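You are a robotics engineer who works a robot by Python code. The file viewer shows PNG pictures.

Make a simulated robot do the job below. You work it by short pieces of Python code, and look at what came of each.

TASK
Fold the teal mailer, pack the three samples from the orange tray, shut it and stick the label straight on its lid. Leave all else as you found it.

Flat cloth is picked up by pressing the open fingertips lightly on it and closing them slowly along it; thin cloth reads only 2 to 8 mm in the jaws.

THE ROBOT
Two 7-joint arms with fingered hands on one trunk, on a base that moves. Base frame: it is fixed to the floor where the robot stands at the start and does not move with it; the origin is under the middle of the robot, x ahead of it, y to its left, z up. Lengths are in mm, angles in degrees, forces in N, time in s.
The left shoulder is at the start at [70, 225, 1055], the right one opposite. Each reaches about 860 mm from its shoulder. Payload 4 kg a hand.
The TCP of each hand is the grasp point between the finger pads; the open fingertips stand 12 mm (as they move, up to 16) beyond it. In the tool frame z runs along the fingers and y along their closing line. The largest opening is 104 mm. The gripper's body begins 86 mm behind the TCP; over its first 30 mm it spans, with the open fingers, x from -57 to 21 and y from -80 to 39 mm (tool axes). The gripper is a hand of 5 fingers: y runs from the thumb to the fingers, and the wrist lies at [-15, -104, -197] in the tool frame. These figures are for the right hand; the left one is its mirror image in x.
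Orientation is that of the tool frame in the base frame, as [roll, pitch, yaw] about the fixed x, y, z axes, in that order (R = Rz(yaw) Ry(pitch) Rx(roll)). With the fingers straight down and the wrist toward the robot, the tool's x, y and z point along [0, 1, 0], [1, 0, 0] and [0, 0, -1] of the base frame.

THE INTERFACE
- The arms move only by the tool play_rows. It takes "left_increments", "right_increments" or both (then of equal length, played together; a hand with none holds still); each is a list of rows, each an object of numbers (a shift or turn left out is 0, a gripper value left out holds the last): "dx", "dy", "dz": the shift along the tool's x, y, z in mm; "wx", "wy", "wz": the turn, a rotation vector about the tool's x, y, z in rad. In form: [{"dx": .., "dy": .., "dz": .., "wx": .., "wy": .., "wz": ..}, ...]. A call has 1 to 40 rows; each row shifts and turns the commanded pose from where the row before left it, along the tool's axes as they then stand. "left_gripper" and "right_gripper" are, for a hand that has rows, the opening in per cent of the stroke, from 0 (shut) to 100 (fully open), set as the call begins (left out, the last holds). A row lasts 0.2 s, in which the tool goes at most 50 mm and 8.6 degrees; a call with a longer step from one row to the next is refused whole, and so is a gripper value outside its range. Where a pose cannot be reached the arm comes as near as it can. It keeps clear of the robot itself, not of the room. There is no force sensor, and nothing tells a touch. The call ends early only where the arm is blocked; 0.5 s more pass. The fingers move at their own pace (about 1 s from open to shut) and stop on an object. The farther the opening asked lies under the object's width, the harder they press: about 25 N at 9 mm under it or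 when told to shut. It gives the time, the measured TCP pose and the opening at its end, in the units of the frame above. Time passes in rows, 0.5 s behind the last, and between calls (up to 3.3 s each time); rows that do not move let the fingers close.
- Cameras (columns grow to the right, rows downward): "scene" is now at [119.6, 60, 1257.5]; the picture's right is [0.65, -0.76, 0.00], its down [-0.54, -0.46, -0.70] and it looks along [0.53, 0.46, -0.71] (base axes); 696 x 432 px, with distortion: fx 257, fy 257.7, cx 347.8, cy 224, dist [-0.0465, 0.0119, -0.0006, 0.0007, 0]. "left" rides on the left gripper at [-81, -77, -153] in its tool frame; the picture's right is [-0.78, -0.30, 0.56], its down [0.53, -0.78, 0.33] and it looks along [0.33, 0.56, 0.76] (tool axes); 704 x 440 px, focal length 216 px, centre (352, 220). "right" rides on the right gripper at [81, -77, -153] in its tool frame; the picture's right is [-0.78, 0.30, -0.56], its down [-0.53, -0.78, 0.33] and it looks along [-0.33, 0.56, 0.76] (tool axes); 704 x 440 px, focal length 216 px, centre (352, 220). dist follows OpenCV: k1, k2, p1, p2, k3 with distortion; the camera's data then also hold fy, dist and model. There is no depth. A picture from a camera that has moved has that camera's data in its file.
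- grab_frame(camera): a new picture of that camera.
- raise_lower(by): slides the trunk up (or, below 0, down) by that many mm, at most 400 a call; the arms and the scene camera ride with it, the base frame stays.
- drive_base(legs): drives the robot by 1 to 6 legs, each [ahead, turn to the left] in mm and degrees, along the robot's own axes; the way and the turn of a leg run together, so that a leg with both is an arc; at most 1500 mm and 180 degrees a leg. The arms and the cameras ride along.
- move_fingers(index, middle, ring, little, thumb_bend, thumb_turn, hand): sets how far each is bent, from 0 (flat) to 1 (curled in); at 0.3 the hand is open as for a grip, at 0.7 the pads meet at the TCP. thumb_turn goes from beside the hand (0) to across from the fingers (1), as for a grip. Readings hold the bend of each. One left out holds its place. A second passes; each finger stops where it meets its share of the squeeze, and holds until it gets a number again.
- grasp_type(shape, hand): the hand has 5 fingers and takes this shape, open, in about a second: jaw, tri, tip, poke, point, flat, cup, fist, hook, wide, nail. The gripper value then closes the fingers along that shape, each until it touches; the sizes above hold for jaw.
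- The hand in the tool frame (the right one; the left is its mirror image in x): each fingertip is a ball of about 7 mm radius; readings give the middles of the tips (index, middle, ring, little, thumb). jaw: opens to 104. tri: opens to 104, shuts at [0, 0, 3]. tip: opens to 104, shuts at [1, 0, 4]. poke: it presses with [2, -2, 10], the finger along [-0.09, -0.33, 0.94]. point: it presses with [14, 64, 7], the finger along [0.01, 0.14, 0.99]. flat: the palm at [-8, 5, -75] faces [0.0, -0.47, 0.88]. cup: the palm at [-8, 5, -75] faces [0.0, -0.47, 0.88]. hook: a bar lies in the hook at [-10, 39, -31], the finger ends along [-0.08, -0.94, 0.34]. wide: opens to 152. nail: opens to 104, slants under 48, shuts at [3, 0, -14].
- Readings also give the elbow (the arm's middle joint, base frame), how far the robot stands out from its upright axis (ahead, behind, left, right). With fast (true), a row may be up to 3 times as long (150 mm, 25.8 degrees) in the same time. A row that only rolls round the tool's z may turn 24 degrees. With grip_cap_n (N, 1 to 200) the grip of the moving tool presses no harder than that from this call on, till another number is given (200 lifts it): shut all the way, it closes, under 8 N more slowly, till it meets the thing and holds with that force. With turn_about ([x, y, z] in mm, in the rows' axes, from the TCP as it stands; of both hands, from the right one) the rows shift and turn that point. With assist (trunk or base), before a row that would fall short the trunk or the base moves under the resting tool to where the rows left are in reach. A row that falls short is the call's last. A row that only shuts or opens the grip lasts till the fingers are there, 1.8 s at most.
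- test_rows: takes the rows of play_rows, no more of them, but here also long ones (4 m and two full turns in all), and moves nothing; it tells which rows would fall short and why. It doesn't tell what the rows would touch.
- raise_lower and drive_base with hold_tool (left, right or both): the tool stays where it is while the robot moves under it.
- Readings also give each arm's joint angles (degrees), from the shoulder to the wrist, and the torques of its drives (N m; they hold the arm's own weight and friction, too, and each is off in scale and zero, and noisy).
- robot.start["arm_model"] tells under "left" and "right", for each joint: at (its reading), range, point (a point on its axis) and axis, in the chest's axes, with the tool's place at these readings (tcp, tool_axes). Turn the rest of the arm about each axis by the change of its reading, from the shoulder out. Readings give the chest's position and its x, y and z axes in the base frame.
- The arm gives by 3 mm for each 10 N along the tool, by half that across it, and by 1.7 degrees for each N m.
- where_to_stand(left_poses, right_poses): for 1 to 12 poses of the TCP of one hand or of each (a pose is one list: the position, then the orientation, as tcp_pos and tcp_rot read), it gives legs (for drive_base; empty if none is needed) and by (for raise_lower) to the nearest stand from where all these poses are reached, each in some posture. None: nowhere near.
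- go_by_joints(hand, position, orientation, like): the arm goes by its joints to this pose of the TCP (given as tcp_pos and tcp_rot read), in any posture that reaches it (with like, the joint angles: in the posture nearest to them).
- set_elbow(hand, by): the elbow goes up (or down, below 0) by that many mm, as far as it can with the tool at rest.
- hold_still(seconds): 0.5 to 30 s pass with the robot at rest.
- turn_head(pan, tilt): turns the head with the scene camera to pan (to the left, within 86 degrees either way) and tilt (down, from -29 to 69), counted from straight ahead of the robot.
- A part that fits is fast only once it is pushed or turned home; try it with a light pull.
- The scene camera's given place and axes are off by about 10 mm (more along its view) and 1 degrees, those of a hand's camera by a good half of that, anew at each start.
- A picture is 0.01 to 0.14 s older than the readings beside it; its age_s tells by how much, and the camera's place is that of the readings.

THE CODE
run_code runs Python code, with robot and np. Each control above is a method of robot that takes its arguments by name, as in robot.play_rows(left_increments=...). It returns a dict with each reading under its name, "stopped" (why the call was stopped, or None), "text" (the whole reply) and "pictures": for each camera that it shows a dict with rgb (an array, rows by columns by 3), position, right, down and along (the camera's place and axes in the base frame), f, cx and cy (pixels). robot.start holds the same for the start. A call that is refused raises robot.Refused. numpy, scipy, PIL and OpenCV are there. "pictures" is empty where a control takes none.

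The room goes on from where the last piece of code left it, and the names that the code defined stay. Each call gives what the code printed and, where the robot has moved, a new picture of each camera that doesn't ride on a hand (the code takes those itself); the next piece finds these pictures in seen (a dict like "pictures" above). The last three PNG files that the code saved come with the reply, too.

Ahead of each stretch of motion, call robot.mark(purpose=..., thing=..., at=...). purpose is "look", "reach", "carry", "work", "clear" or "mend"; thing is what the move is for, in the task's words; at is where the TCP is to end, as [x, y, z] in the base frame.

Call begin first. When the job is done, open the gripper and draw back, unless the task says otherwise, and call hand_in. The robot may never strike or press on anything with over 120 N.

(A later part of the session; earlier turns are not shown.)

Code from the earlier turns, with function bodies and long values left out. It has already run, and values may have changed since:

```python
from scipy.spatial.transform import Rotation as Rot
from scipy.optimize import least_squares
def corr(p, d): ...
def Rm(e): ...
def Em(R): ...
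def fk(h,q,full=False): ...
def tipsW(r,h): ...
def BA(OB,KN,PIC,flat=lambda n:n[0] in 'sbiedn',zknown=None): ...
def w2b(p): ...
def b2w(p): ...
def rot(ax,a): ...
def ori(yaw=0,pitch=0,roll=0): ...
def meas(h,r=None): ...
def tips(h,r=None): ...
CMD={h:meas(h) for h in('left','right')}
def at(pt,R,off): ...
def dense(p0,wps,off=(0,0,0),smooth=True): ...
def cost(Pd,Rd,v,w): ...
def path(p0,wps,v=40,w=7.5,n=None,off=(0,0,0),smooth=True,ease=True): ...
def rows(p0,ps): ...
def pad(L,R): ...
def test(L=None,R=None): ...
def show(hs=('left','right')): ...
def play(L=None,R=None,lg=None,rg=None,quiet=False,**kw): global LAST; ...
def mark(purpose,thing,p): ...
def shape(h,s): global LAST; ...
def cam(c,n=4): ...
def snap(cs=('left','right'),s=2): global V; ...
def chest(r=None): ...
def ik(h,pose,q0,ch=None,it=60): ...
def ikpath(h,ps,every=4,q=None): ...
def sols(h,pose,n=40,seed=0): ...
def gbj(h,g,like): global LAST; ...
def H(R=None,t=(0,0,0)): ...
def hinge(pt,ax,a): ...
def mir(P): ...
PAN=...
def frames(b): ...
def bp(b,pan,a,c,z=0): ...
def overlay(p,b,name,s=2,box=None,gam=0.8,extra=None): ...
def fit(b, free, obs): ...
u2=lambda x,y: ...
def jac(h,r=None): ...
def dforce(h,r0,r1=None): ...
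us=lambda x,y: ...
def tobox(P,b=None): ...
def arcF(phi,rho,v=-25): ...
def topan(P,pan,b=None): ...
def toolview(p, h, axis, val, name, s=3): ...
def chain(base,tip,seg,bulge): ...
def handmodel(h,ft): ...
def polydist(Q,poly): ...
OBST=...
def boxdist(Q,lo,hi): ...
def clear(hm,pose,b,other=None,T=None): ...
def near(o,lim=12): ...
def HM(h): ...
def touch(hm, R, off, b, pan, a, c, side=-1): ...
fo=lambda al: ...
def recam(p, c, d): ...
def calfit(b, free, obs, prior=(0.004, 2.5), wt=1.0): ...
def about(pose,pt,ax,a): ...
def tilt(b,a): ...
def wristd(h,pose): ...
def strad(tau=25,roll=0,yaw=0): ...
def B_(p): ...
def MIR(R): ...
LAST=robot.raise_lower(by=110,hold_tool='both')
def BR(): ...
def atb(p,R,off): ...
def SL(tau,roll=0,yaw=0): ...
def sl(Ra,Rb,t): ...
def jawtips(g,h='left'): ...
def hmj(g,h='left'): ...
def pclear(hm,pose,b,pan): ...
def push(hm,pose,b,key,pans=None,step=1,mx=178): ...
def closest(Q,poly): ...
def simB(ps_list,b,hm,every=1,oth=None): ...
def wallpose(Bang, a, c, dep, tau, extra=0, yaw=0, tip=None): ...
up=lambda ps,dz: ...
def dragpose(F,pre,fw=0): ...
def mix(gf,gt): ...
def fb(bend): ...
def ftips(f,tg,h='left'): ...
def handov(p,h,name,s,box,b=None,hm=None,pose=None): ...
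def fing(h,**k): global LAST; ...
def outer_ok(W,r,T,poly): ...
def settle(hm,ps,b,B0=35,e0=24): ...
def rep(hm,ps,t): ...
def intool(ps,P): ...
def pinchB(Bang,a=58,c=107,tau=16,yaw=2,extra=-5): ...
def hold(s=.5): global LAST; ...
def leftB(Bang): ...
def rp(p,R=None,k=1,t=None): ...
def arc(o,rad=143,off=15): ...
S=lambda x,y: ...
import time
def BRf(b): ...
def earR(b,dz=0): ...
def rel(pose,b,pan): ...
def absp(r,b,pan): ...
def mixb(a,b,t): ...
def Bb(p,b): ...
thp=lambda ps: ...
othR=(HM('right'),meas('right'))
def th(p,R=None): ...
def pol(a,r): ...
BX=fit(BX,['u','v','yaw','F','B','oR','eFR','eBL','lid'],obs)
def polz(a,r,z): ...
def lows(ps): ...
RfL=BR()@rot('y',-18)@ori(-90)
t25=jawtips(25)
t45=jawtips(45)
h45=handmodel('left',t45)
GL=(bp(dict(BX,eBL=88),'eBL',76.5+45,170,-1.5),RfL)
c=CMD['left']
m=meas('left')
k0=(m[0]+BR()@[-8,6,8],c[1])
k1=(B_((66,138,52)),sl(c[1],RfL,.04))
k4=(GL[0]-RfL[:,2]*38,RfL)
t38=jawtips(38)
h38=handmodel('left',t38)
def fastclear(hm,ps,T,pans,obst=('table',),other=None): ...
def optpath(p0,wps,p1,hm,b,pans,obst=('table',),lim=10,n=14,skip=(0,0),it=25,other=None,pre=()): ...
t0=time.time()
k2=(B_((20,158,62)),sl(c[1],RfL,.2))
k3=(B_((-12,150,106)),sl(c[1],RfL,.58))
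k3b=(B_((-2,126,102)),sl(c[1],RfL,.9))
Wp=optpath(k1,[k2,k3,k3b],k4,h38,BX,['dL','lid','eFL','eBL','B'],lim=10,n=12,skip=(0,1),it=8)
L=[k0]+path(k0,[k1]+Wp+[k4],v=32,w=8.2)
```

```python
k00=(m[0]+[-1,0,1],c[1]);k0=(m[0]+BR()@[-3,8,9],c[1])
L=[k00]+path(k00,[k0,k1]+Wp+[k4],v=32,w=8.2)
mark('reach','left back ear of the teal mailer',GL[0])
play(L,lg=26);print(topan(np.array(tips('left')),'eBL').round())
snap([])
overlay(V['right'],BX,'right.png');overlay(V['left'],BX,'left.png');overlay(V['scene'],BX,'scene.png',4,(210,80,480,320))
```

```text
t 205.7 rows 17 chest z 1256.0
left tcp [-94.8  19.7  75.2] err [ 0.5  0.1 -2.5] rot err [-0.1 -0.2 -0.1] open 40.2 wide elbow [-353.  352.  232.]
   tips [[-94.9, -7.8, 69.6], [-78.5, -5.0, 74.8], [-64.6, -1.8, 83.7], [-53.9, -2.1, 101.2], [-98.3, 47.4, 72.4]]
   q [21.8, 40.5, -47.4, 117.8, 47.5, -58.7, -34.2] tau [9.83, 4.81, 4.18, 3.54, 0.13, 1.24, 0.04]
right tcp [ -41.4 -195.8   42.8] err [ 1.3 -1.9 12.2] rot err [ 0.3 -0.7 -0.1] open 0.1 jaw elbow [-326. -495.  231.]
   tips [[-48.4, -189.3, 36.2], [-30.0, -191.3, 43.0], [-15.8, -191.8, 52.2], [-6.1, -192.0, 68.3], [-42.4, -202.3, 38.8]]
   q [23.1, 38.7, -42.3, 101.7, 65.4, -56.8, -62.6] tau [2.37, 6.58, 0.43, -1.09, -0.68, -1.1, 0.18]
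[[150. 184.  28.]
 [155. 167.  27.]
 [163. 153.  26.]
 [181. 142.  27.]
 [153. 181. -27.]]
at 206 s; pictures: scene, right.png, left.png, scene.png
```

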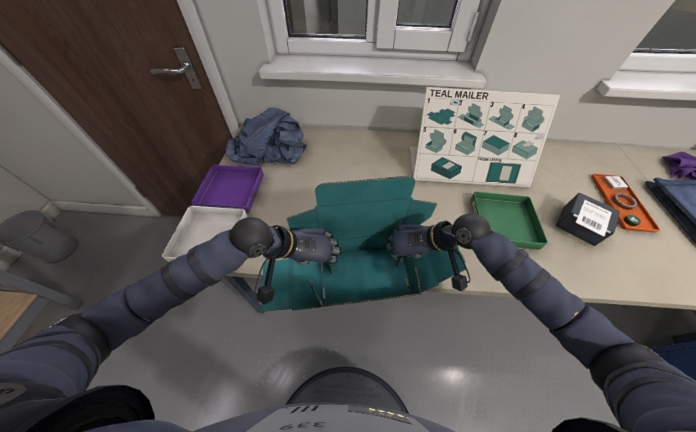

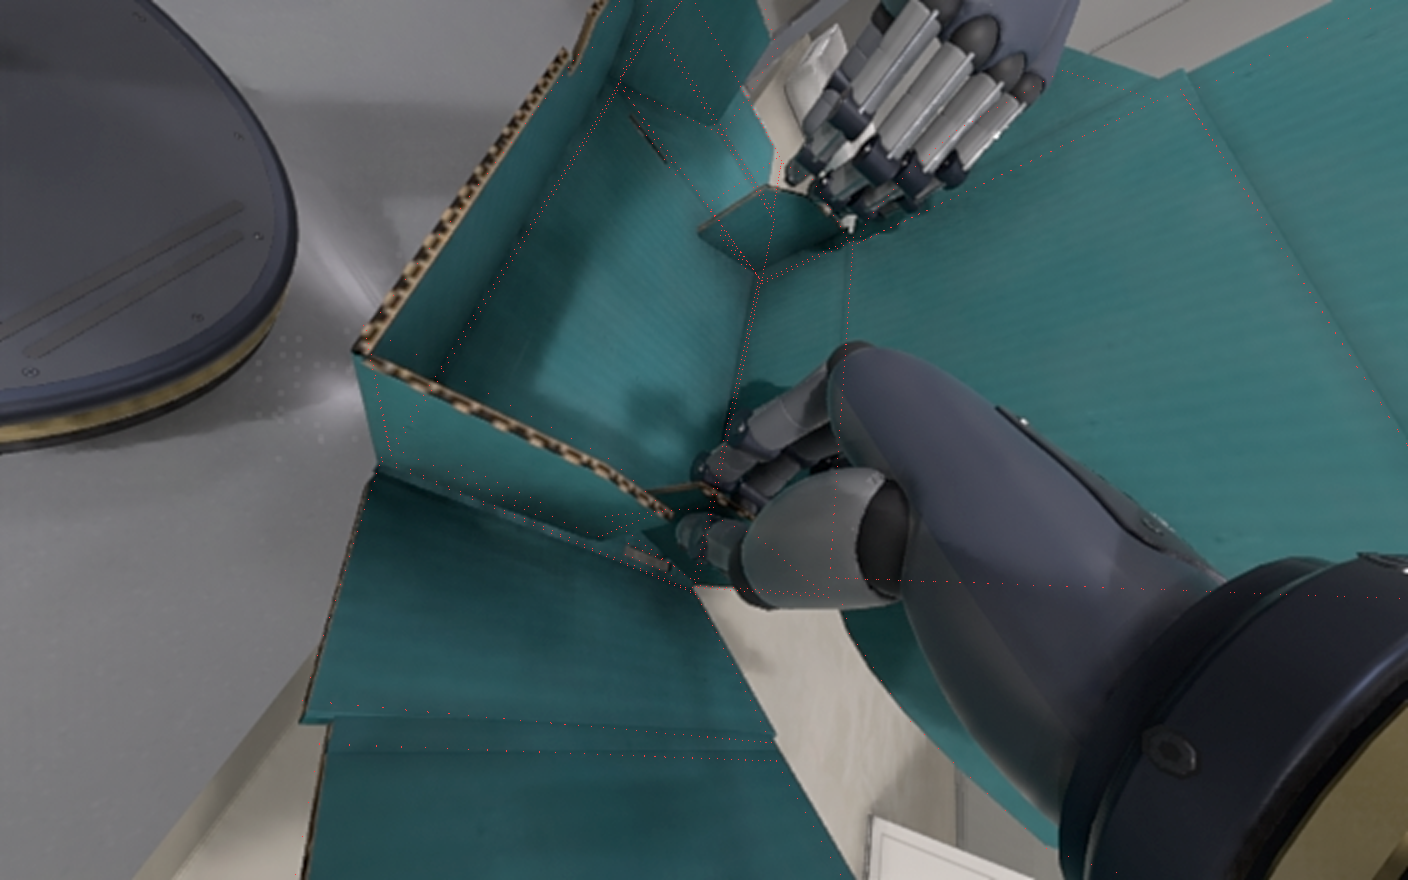

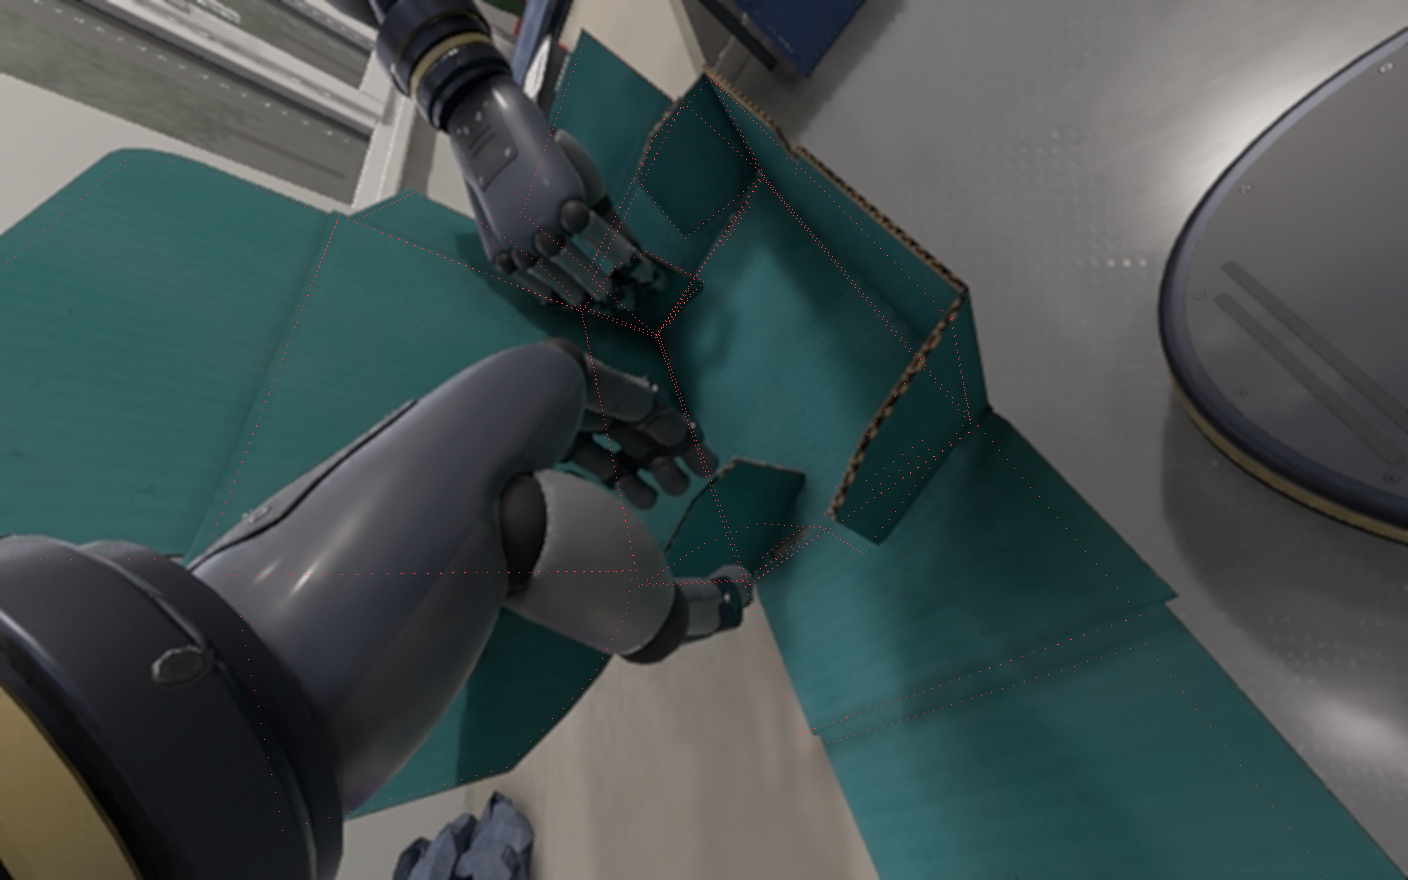

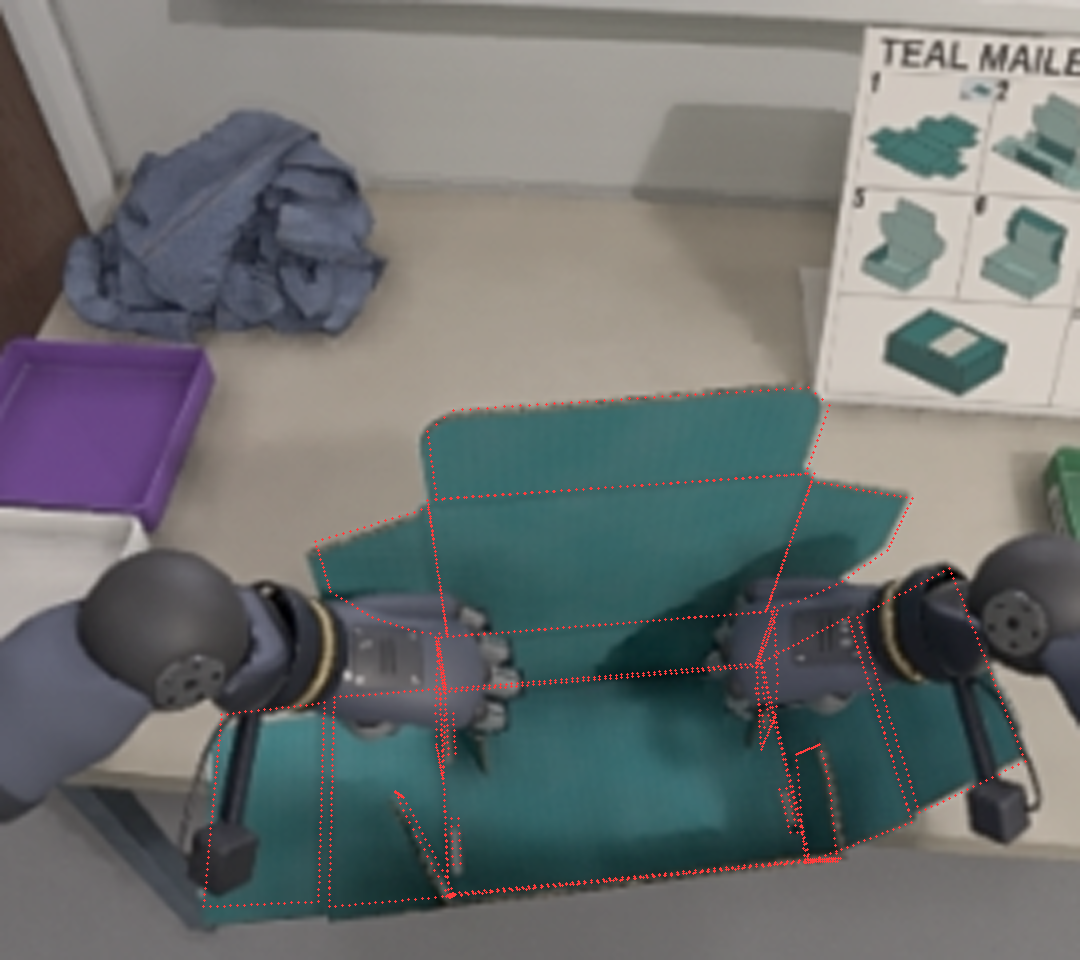

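```python
snap(['scene','left','right'])
print(BX)
print(PAN)
overlay(V['scene'],BX,'scene.png',4,(210,80,480,320))
overlay(V['left'],BX,'left.png',2)
overlay(V['right'],BX,'right.png',2)
```

```text
{'u': -85.3, 'v': -99.3, 'yaw': 10.1, 'z': -1, 'pitch': 0, 'roll': 0, 'F': 70.3, 'B': 91, 'lid': 1, 'tuck': 0, 'eFL': 65.3, 'eBL': 86, 'dL': 0, 'oL': 0, 'sL': 0, 'iL': 0, 'eFR': 85.9, 'eBR': 99, 'dR': 0, 'oR': 45.3, 'sR': 2, 'iR': 3}
<lambda> (x, y)
<lambda> (x, y)
{'base': (None, None, None, [(-76.5, -120), (-76.5, 120), (76.5, 120), (76.5, -120)]), 'F': ('base', (-76.5, 0), (0, 1, 0), [(-76.5, -117), (-152, -117), (-152, -11), (-142, 0), (-152, 11), (-152, 117), (-76.5, 117)]), 'B': ('base', (76.5, 0), (0, -1, 0), [(76.5, -117), (153, -117), (153, 117), (76.5, 117)]), 'lid': ('B', (153, 0), (0, -1, 0), [(153, -109), (302, -109), (302, 109), (153, 109)]), 'tuck': ('lid', (302, 0), (0, -1, 0), [(302, -104), (358, -104), (372, -90), (372, 90), (358, 104), (302, 104)]), 'eFL': ('F', (0, 117), (1, 0, 0), [(-80, 117), (-80, 188), (-134, 188), (-147, 166), (-150, 117)]), 'eBL': ('B', (0, 117), (1, 0, 0), [(80, 117), (80, 188), (134, 188), (147, 166), (150, 117)]), 'dL': ('lid', (0, 109), (1, 0, 0), [(156, 109), (163, 130), (185, 155), (218, 176), (271, 176), (295, 109)]), 'oL': ('base', (0, 120), (1, 0, 0), [(-77, 120), (-77, 197), (77, 197), (77, 120)]), 'sL': ('oL', (0, 197), (1, 0, 0), [(-73, 197), (-73, 204), (73, 204), (73, 197)]), 'iL': ('sL', (0, 204), (1, 0, 0), [(-73, 204), (-70, 278), (70, 278), (73, 204)]), 'eFR': ('F', (0, -117), (-1, 0, 0), [(-80, -117), (-80, -188), (-134, -188), (-147, -166), (-150, -117)]), 'eBR': ('B', (0, -117), (-1, 0, 0), [(80, -117), (80, -188), (134, -188), (147, -166), (150, -117)]), 'dR': ('lid', (0, -109), (-1, 0, 0), [(156, -109), (163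, -130), (185, -155), (218, -176), (271, -176), (295, -109)]), 'oR': ('base', (0, -120), (-1, 0, 0), [(-77, -120), (-77, -197), (77, -197), (77, -120)]), 'sR': ('oR', (0, -197), (-1, 0, 0), [(-73, -197), (-73, -204), (73, -204), (73, -197)]), 'iR': ('sR', (0, -204), (-1, 0, 0), [(-73, -204), (-70, -278), (70, -278), (73, -204)])}
at 206 s; pictures: scene.png, left.png, right.png
```

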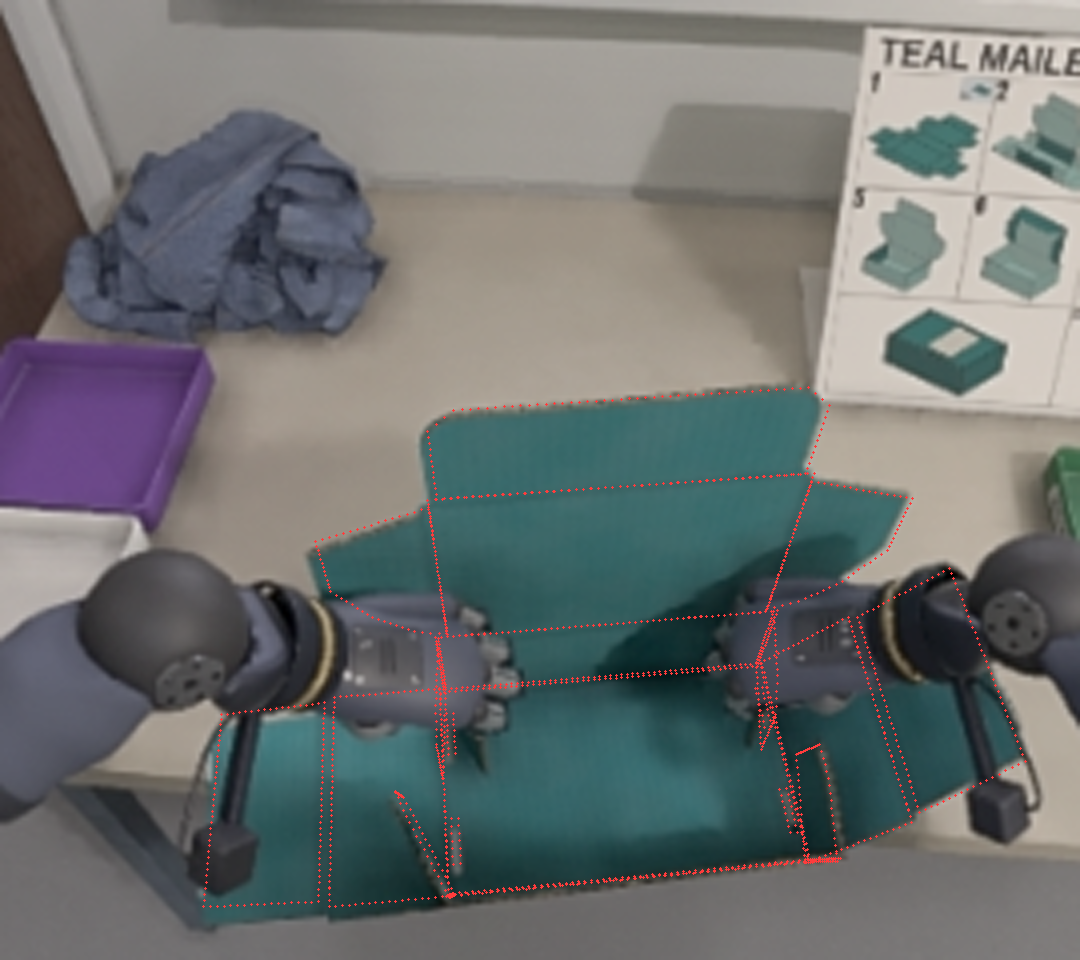

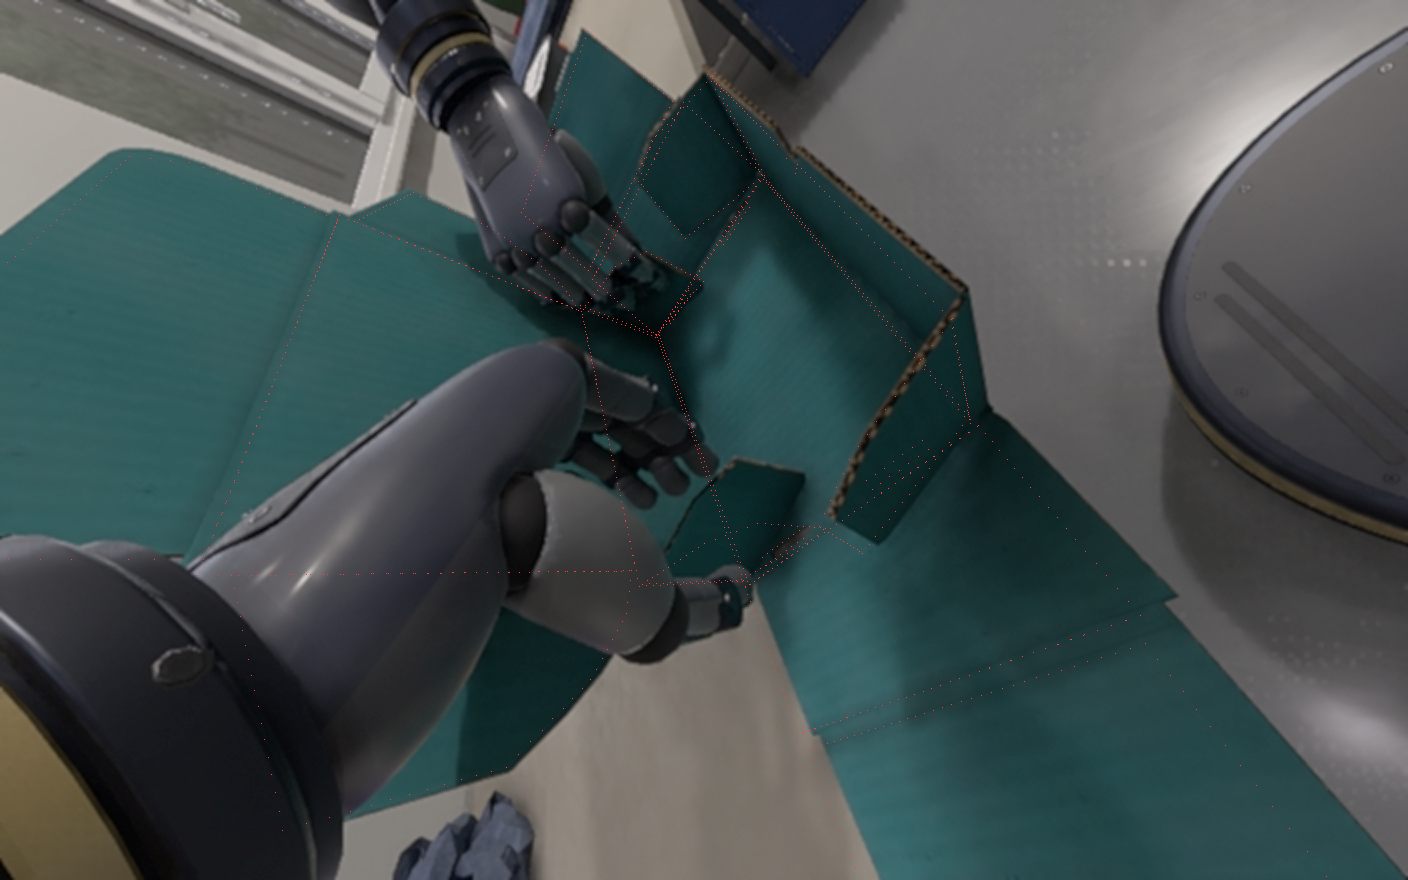

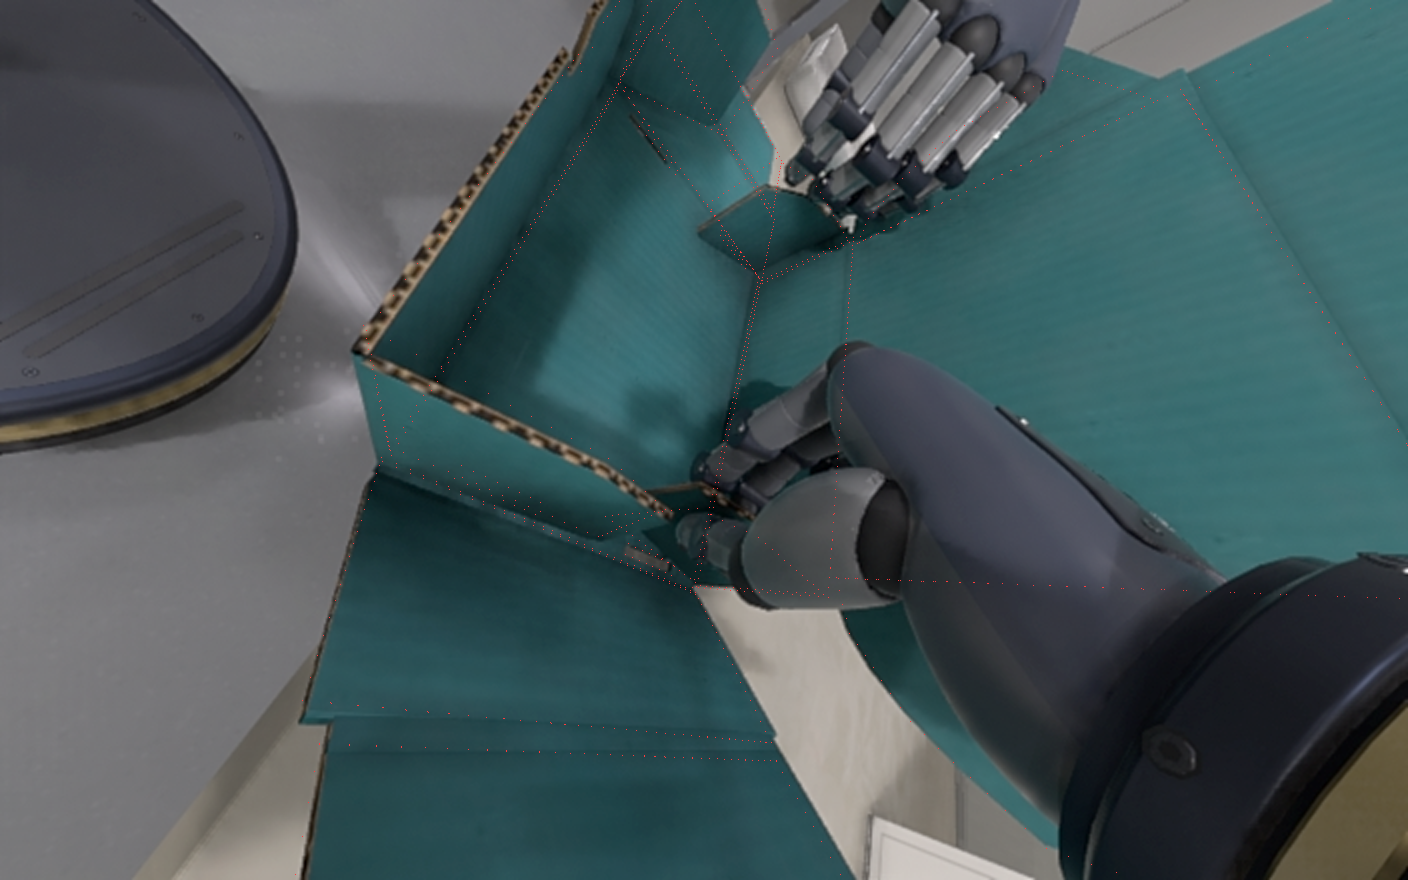

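```python
obs=[(V['scene'],'oL',-77,197,S(329,919)),(V['scene'],'dL',271,176,S(308,552)),(V['scene'],'dR',271,-176,S(913,497)),
(V['scene'],'eBL',80,188,S(487,772)),
(V['left'],'eBL',80,188,u2(804,476)),(V['left'],'eBL',134,188,u2(737,459)),(V['left'],'F',-152,117,u2(966,290)),(V['left'],'oL',-77,197,u2(1178,596)),(V['left'],'base',-76.5,120,u2(990,410)),
(V['left'],'eFL',-134,188,u2(832,515)),(V['left'],'eFL',-80,188,u2(878,545)),(V['left'],'F',-152,-117,u2(707,70)),(V['left'],'oL',77,197,u2(813,735)),(V['left'],'iR',-70,-278,u2(583,30)),
(V['right'],'eBL',80,188,u2(699,232)),(V['right'],'eBL',134,188,u2(770,185)),(V['right'],'F',-152,-117,u2(354,349)),(V['right'],'oR',-77,-197,u2(301,721)),(V['right'],'oR',77,-197,u2(777,737)),(V['right'],'base',76.5,-120,u2(693,588)),(V['right'],'base',-76.5,-120,u2(376,470)),(V['right'],'eFR',-134,-188,u2(673,515)),(V['right'],'lid',302,109,u2(1187,70))]
b0=dict(BX); b0['eBL']=112
r=fit(b0,['u','v','yaw','F','B','eBL','eFL','eFR','oR','lid'],obs)
print(r)
print(tips('left')); print(tips('right'))
```

```text
{'u': -89.1, 'v': -100.5, 'yaw': 11.9, 'F': 70.6, 'B': 90.8, 'eBL': 111.9, 'eFL': 64.7, 'eFR': 85.9, 'oR': 45.4, 'lid': 1.4} res [1.2 1.1 1.2 0.9 0.7 2.3 0.7 4.8 0.8 3.4 1.6 1.4 0.6 2.6 1.1 1.5 1.7 0.6
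 1.8 1.3 0.7 4.5 3.3]
{'u': -89.1, 'v': -100.5, 'yaw': 11.9, 'z': -1, 'pitch': 0, 'roll': 0, 'F': 70.6, 'B': 90.8, 'lid': 1.4, 'tuck': 0, 'eFL': 64.7, 'eBL': 111.9, 'dL': 0, 'oL': 0, 'sL': 0, 'iL': 0, 'eFR': 85.9, 'eBR': 99, 'dR': 0, 'oR': 45.4, 'sR': 2, 'iR': 3}
[[-94.91691997  -7.80159452  69.63610038]
 [-78.52946839  -5.01036394  74.78590258]
 [-64.63362166  -1.8390491   83.67568356]
 [-53.89493217  -2.05179241 101.24996273]
 [-98.334962    47.44691696  72.42876359]]
[[ -48.36173607 -189.26821513   36.23583163]
 [ -30.02723797 -191.28777219   43.02829573]
 [ -15.78946624 -191.8365852    52.16036343]
 [  -6.0548336  -191.97961795   68.32997904]
 [ -42.41801601 -202.25412213   38.82974974]]
at 206 s; pictures: none, as the robot has not moved
```

```python
BX.update(r)
print('tips L box',np.round(tobox(tips('left'),BX),1))
print('tips R box',np.round(tobox(tips('right'),BX),1))
for a,c in [(80,117),(80,188),(134,188),(147,166),(150,117),(121.5,170),(121.5,150)]:
    print(a,c,np.round(tobox(bp(BX,'eBL',a,c),BX),1), np.round(tobox(bp(BX,'eBR',a,-c),BX),1))
print(CMD['left'][0], tobox(CMD['left'][0],BX), GL[0], tobox(GL[0],BX))
print(np.round(BRf(BX).T@CMD['left'][1],2)); print(np.round(BRf(BX).T@CMD['right'][1],2))
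print(tobox(CMD['right'][0],BX), tobox(meas('right')[0],BX))
print(LAST['text'][:3000])
```

```text
tips L box [[ 13.4  91.9  70.6]
 [ 30.   91.3  75.8]
 [ 44.3  91.5  84.7]
 [ 54.7  89.1 102.2]
 [ 21.5 146.7  73.4]]
tips R box [[  21.6  -95.3   37.2]
 [  39.1 -101.    44. ]
 [  52.9 -104.5   53.2]
 [  62.4 -106.6   69.3]
 [  24.7 -109.2   39.8]]
80 117 [ 77.  115.6   2. ] [  76.7 -115.5    2. ]
80 188 [11.1 89.1  1.1] [   6.6 -104.4    1. ]
134 188 [10.4 89.1 55.1] [   5.8 -104.4   55. ]
147 166 [30.6 97.3 68.4] [  27.4 -107.9   68.3]
150 117 [ 76.  115.6  72. ] [  75.7 -115.5   72. ]
121.5 170 [27.3 95.8 42.8] [  23.8 -107.2   42.8]
121.5 150 [ 45.8 103.3  43.1] [  43.5 -110.4   43. ]
[-95.30058517  19.63908098  77.70887983] [ 18.70585302 118.83575681  78.70887983] [-83.73991305  21.69835032  41.56873221] [ 30.44270452 118.46691139  42.56873221]
[[ 0.95 -0.03  0.31]
 [-0.03 -1.   -0.01]
 [ 0.31  0.   -0.95]]
[[-0.94  0.18  0.3 ]
 [ 0.17  0.98 -0.05]
 [-0.31  0.01 -0.95]]
[  26.19128421 -100.9088438    31.60281551] [  27.06372137 -103.06684998   43.8       ]
time_s: 205.7
left_tcp_pos: [481.7, 366.2, 861.3]
left_tcp_rot: [179.9, -18.2, 26.8]
left_opening: 40.2
left_shape: wide
left_bend: [0.55, 0.55, 0.55, 0.55, 0.54, 1.0]
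left_fingertips: [[-6.4, 27.1, 3.8], [11.0, 27.2, 4.1], [27.3, 26.5, 0.1], [42.8, 28.6, -13.3], [0.4, -27.9, 3.0]]
left_joint angles: [21.8, 40.5, -47.4, 117.8, 47.5, -58.7, -34.2]
left_joint torques: [9.83, 4.81, 4.18, 3.54, 0.13, 1.24, 0.04]
left_elbow: [138.2, 609.8, 1018.0]
right_tcp_pos: [595.1, 175.3, 828.9]
right_tcp_rot: [179.3, 18.7, -162.0]
right_opening: 0.1
right_shape: jaw
right_bend: [0.69, 0.71, 0.71, 0.72, 0.71, 1.0]
right_fingertips: [[8.6, 6.6, 4.1], [-10.9, 4.2, 3.5], [-27.3, 3.4, -0.6], [-41.7, 3.2, -12.8], [2.4, -6.5, 3.3]]
right_joint angles: [23.1, 38.7, -42.3, 101.7, 65.4, -56.8, -62.6]
right_joint torques: [2.37, 6.58, 0.43, -1.09, -0.68, -1.1, 0.18]
right_elbow: [409.0, -193.8, 1017.5]
left joints allow a turn about the tool's z of: [230.0, -100.0]
trunk travel left (down, up): [-750.0, 190.0]
robot x, y, heading: [96.0, 148.5, 17.8]
stands out: [528.0, 270.0, 506.0, 501.0]
chest position: [96.5, 146.2, 1256.0]
chest axes: [[0.9512, 0.3085, 0.0018], [-0.3085, 0.9512, -0.0005], [-0.0018, -0.0001, 1.0]]
head pan, tilt: [2.9, 55.0]
at 206 s; pictures: none, as the robot has not moved
```

```python
RfL=BR()@rot('y',-18)@ori(-90)
hmL=HM('left')
w1=(B_((24,106,76)),RfL); w2=(B_((27.5,105,43)),RfL); w3=(B_((28,115.5,42.5)),RfL)
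Lp=path(CMD['left'],[w1,w2],v=12,w=4)
for p in Lp:
    print(np.round(tobox(p[0],BX),1), near(clear(hmL,p,BX),12))
print(test(L=Lp))
```

```text
[ 21.2 112.1  78.2] {'lid': (8.6, 'littleT'), 'eBL': (6.5, 'indexT')}
[ 25.5 105.6  71.6] {'lid': (4.0, 'littleT'), 'eBL': (8.1, 'indexT')}
[ 27.  105.1  59.7] {'B': (7.4, 'littleT'), 'lid': (2.9, 'littleT'), 'eBL': (7.6, 'indexT')}
[ 27.5 105.   47.8] {'B': (2.9, 'littleT'), 'lid': (3.0, 'littleT'), 'eBL': (7.9, 'indexT')}
[ 27.5 105.   43. ] {'B': (2.9, 'littleT'), 'lid': (4.0, 'little3'), 'eBL': (7.9, 'indexT')}
5 rows: every row is in reach
left fingertips at the last pose, as now bent (base frame): [[505.0, 333.0, 821.0], [519.0, 340.0, 826.0], [531.0, 347.0, 835.0], [542.0, 351.0, 852.0], [483.0, 384.0, 824.0]]
None
at 206 s; pictures: scene
```

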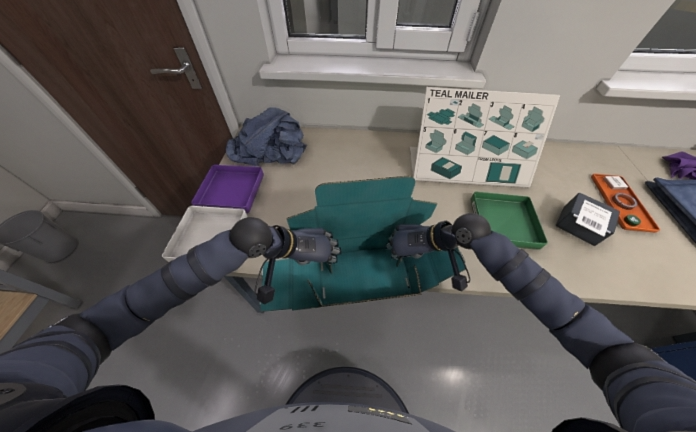

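```python
w1=(B_((23,106,76)),RfL); w2=(B_((26,105,43)),RfL); w3=(B_((25,115.5,42.5)),RfL)
mark('reach','teal mailer, back left ear',w3[0])
Lp=path(CMD['left'],[w1,w2],v=14,w=4)
play(L=Lp,quiet=True)
play(L=path(CMD['left'],[w3],n=4)+[w3]*4,lg=0,quiet=True)
show(); rL0=LAST
print(np.round(tobox(tips('left'),BX),1))
snap(['scene','left','right'])
overlay(V['left'],BX,'left.png',2);overlay(V['right'],BX,'right.png',2);overlay(V['scene'],BX,'scene.png',4,(210,80,480,320))
```

```text
left tcp [-88.8  17.3  40.5] err [-0.4 -0.4 -1. ] rot err [-0.3 -0.2 -0.2] open 15.6 wide elbow [-362.  341.  222.]
   tips [[-88.0, -7.1, 33.3], [-73.5, -0.5, 39.7], [-60.1, 8.9, 49.2], [-50.5, 16.5, 66.1], [-89.2, 25.6, 37.3]]
   q [19.7, 38.4, -48.9, 112.6, 44.1, -54.0, -34.9] tau [9.31, 6.01, 3.86, 3.09, -0.14, 0.39, 0.02]
right tcp [ -41.4 -195.8   42.7] err [ 1.3 -1.9 12.1] rot err [ 0.4 -0.8  0.2] open 0.1 jaw elbow [-326. -495.  231.]
   tips [[-48.4, -189.3, 36.1], [-30.0, -191.2, 43.0], [-15.8, -191.7, 52.1], [-6.1, -191.9, 68.3], [-42.4, -202.3, 38.7]]
   q [23.1, 38.7, -42.3, 101.7, 65.4, -56.8, -62.7] tau [2.65, 6.55, 0.07, -0.78, -0.87, -1.25, 0.14]
[[ 20.3  91.1  34.3]
 [ 35.9  94.6  40.7]
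 [ 50.9 101.1  50.2]
 [ 61.9 106.5  67.1]
 [ 25.9 123.4  38.3]]
at 210 s; pictures: scene, left.png, right.png, scene.png
```

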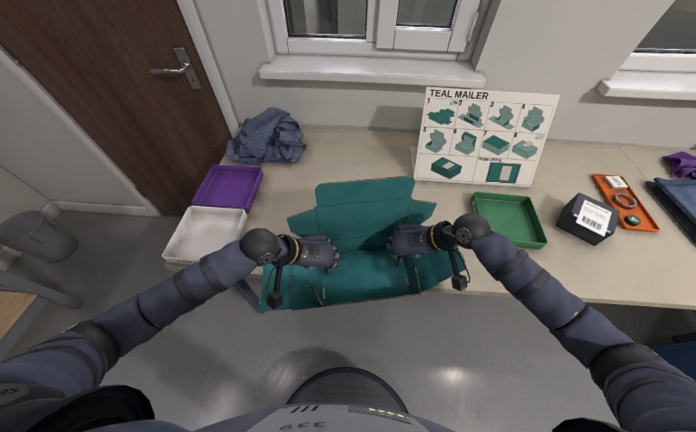

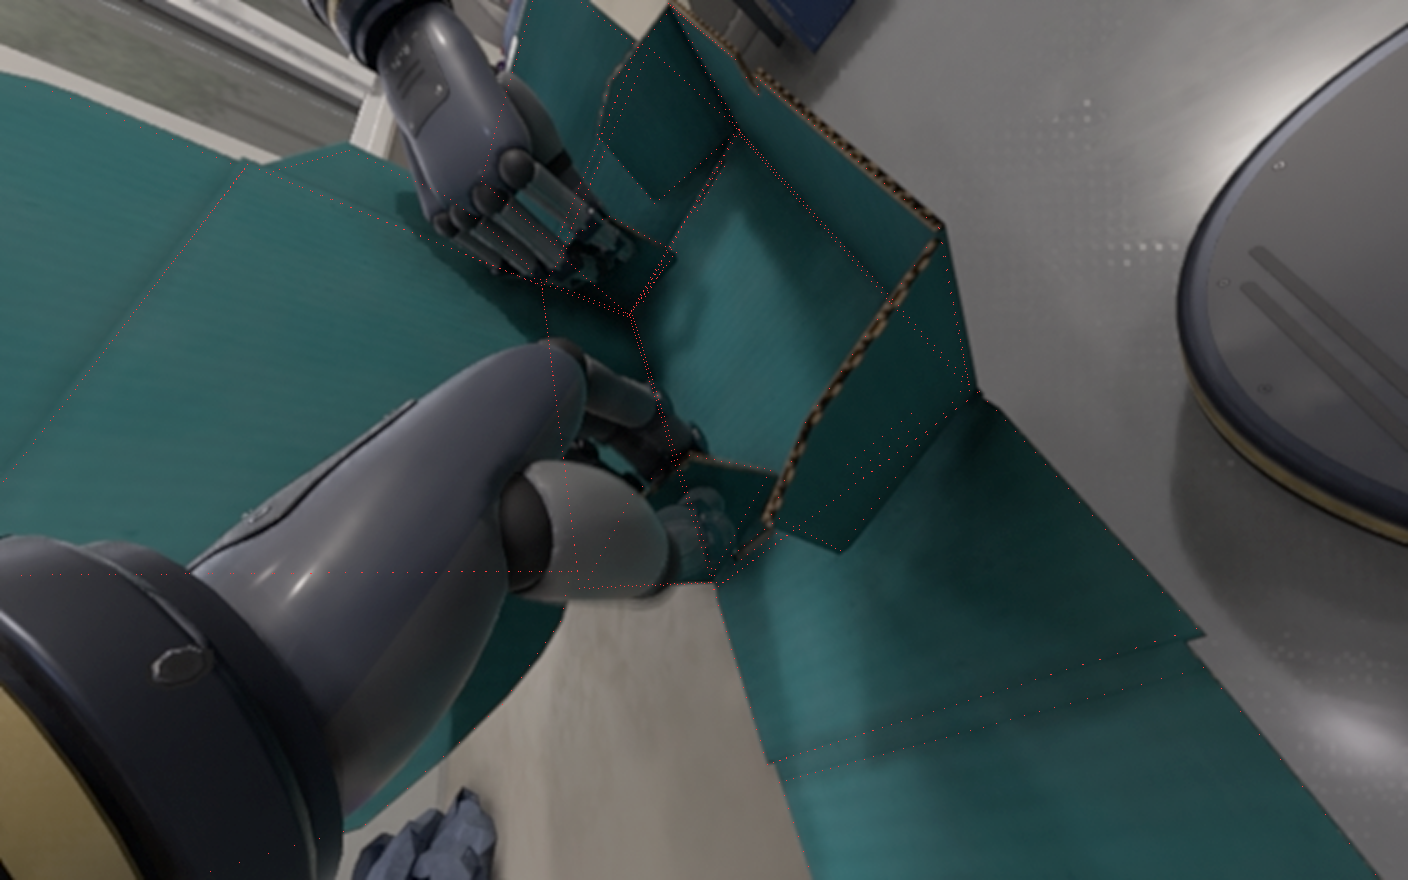

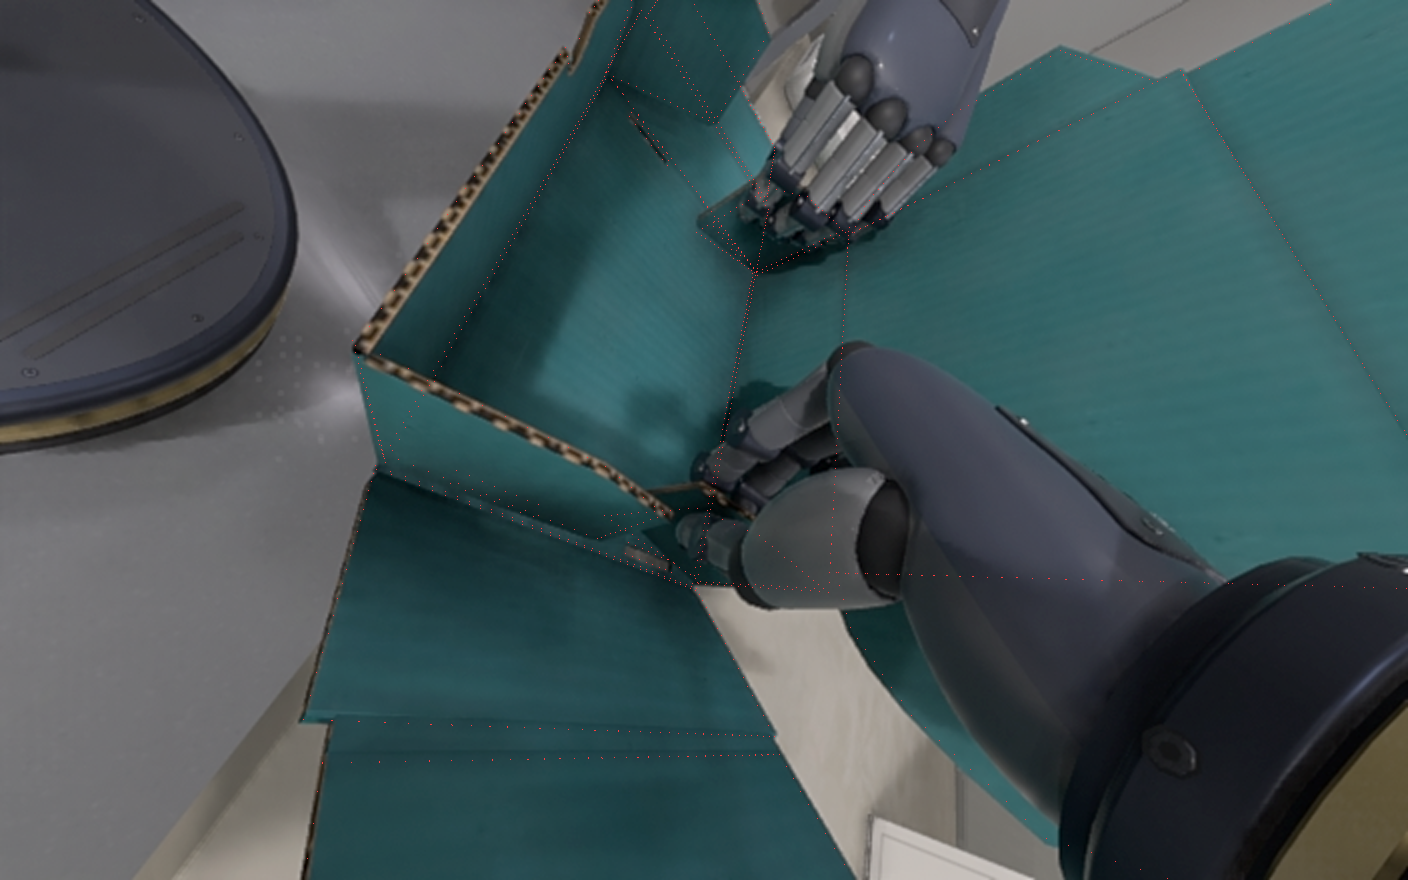

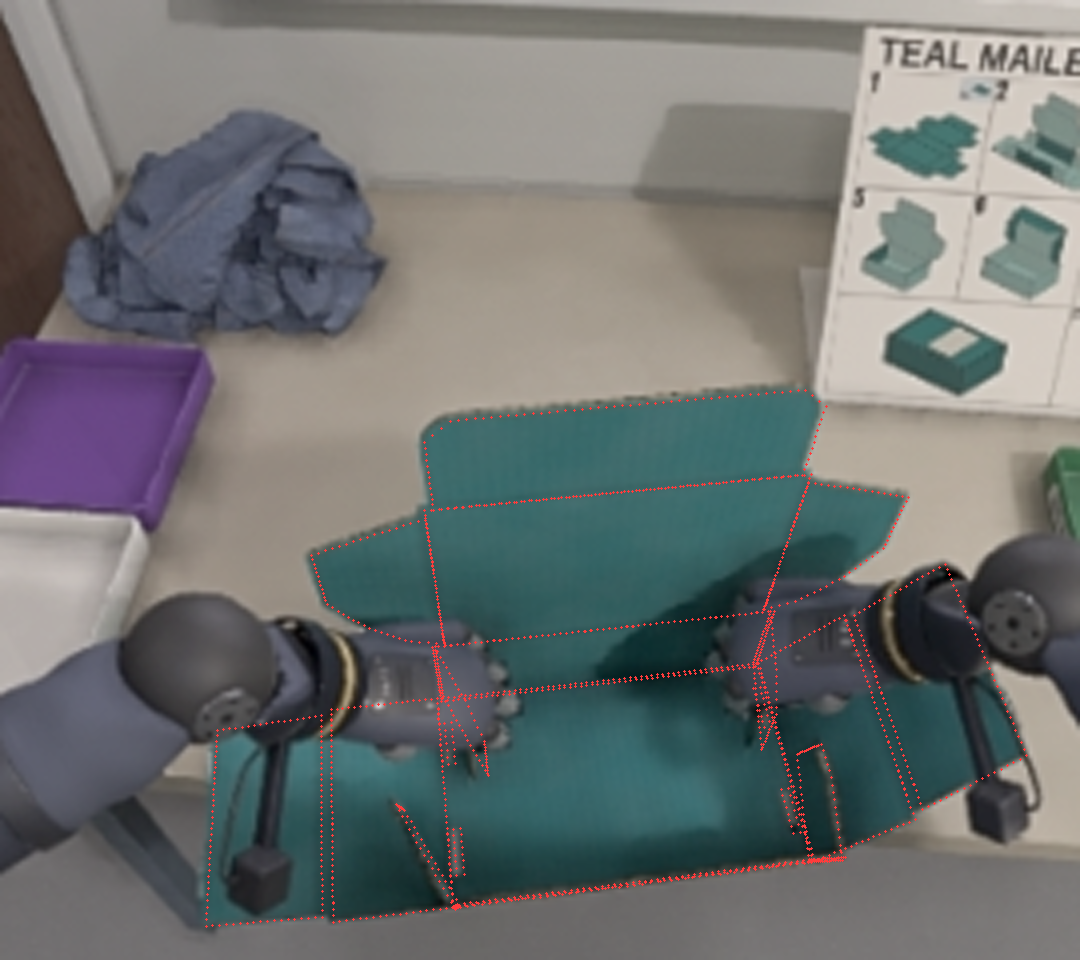

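```python
hold(1.0)
show(['left']); rL0=LAST
print(np.round(tobox(tips('left'),BX),1)); print(LAST['left_fingertips'],LAST['left_bend'])
snap(['scene','left','right'])
overlay(V['left'],BX,'left.png',2);overlay(V['right'],BX,'right.png',2)
```

```text
left tcp [-87.4  16.6  39.8] err [ 1.1 -1.1 -1.7] rot err [-0.4 -0.2 -0.2] open 12.3 wide elbow [-362.  341.  222.]
   tips [[-86.1, -3.4, 34.6], [-73.1, 3.4, 40.3], [-60.1, 9.3, 49.4], [-48.1, 9.0, 64.5], [-88.0, 10.6, 40.8]]
   q [19.6, 38.5, -48.9, 112.5, 44.3, -53.7, -35.0] tau [10.29, 6.61, 4.27, 3.15, -0.38, 0.42, -0.07]
[[ 23.   94.4  35.6]
 [ 37.1  98.4  41.3]
 [ 51.1 101.5  50.4]
 [ 62.7  98.7  65.5]
 [ 24.  108.5  41.8]]
[[-4.3, 19.8, 4.2], [10.9, 15.8, 3.1], [27.0, 12.7, -1.2], [42.8, 15.5, -11.9], [-1.4, 5.7, -1.5]] [0.61, 0.64, 0.67, 0.65, 0.76, 1.0]
at 211 s; pictures: scene, scene.png, left.png, right.png
```

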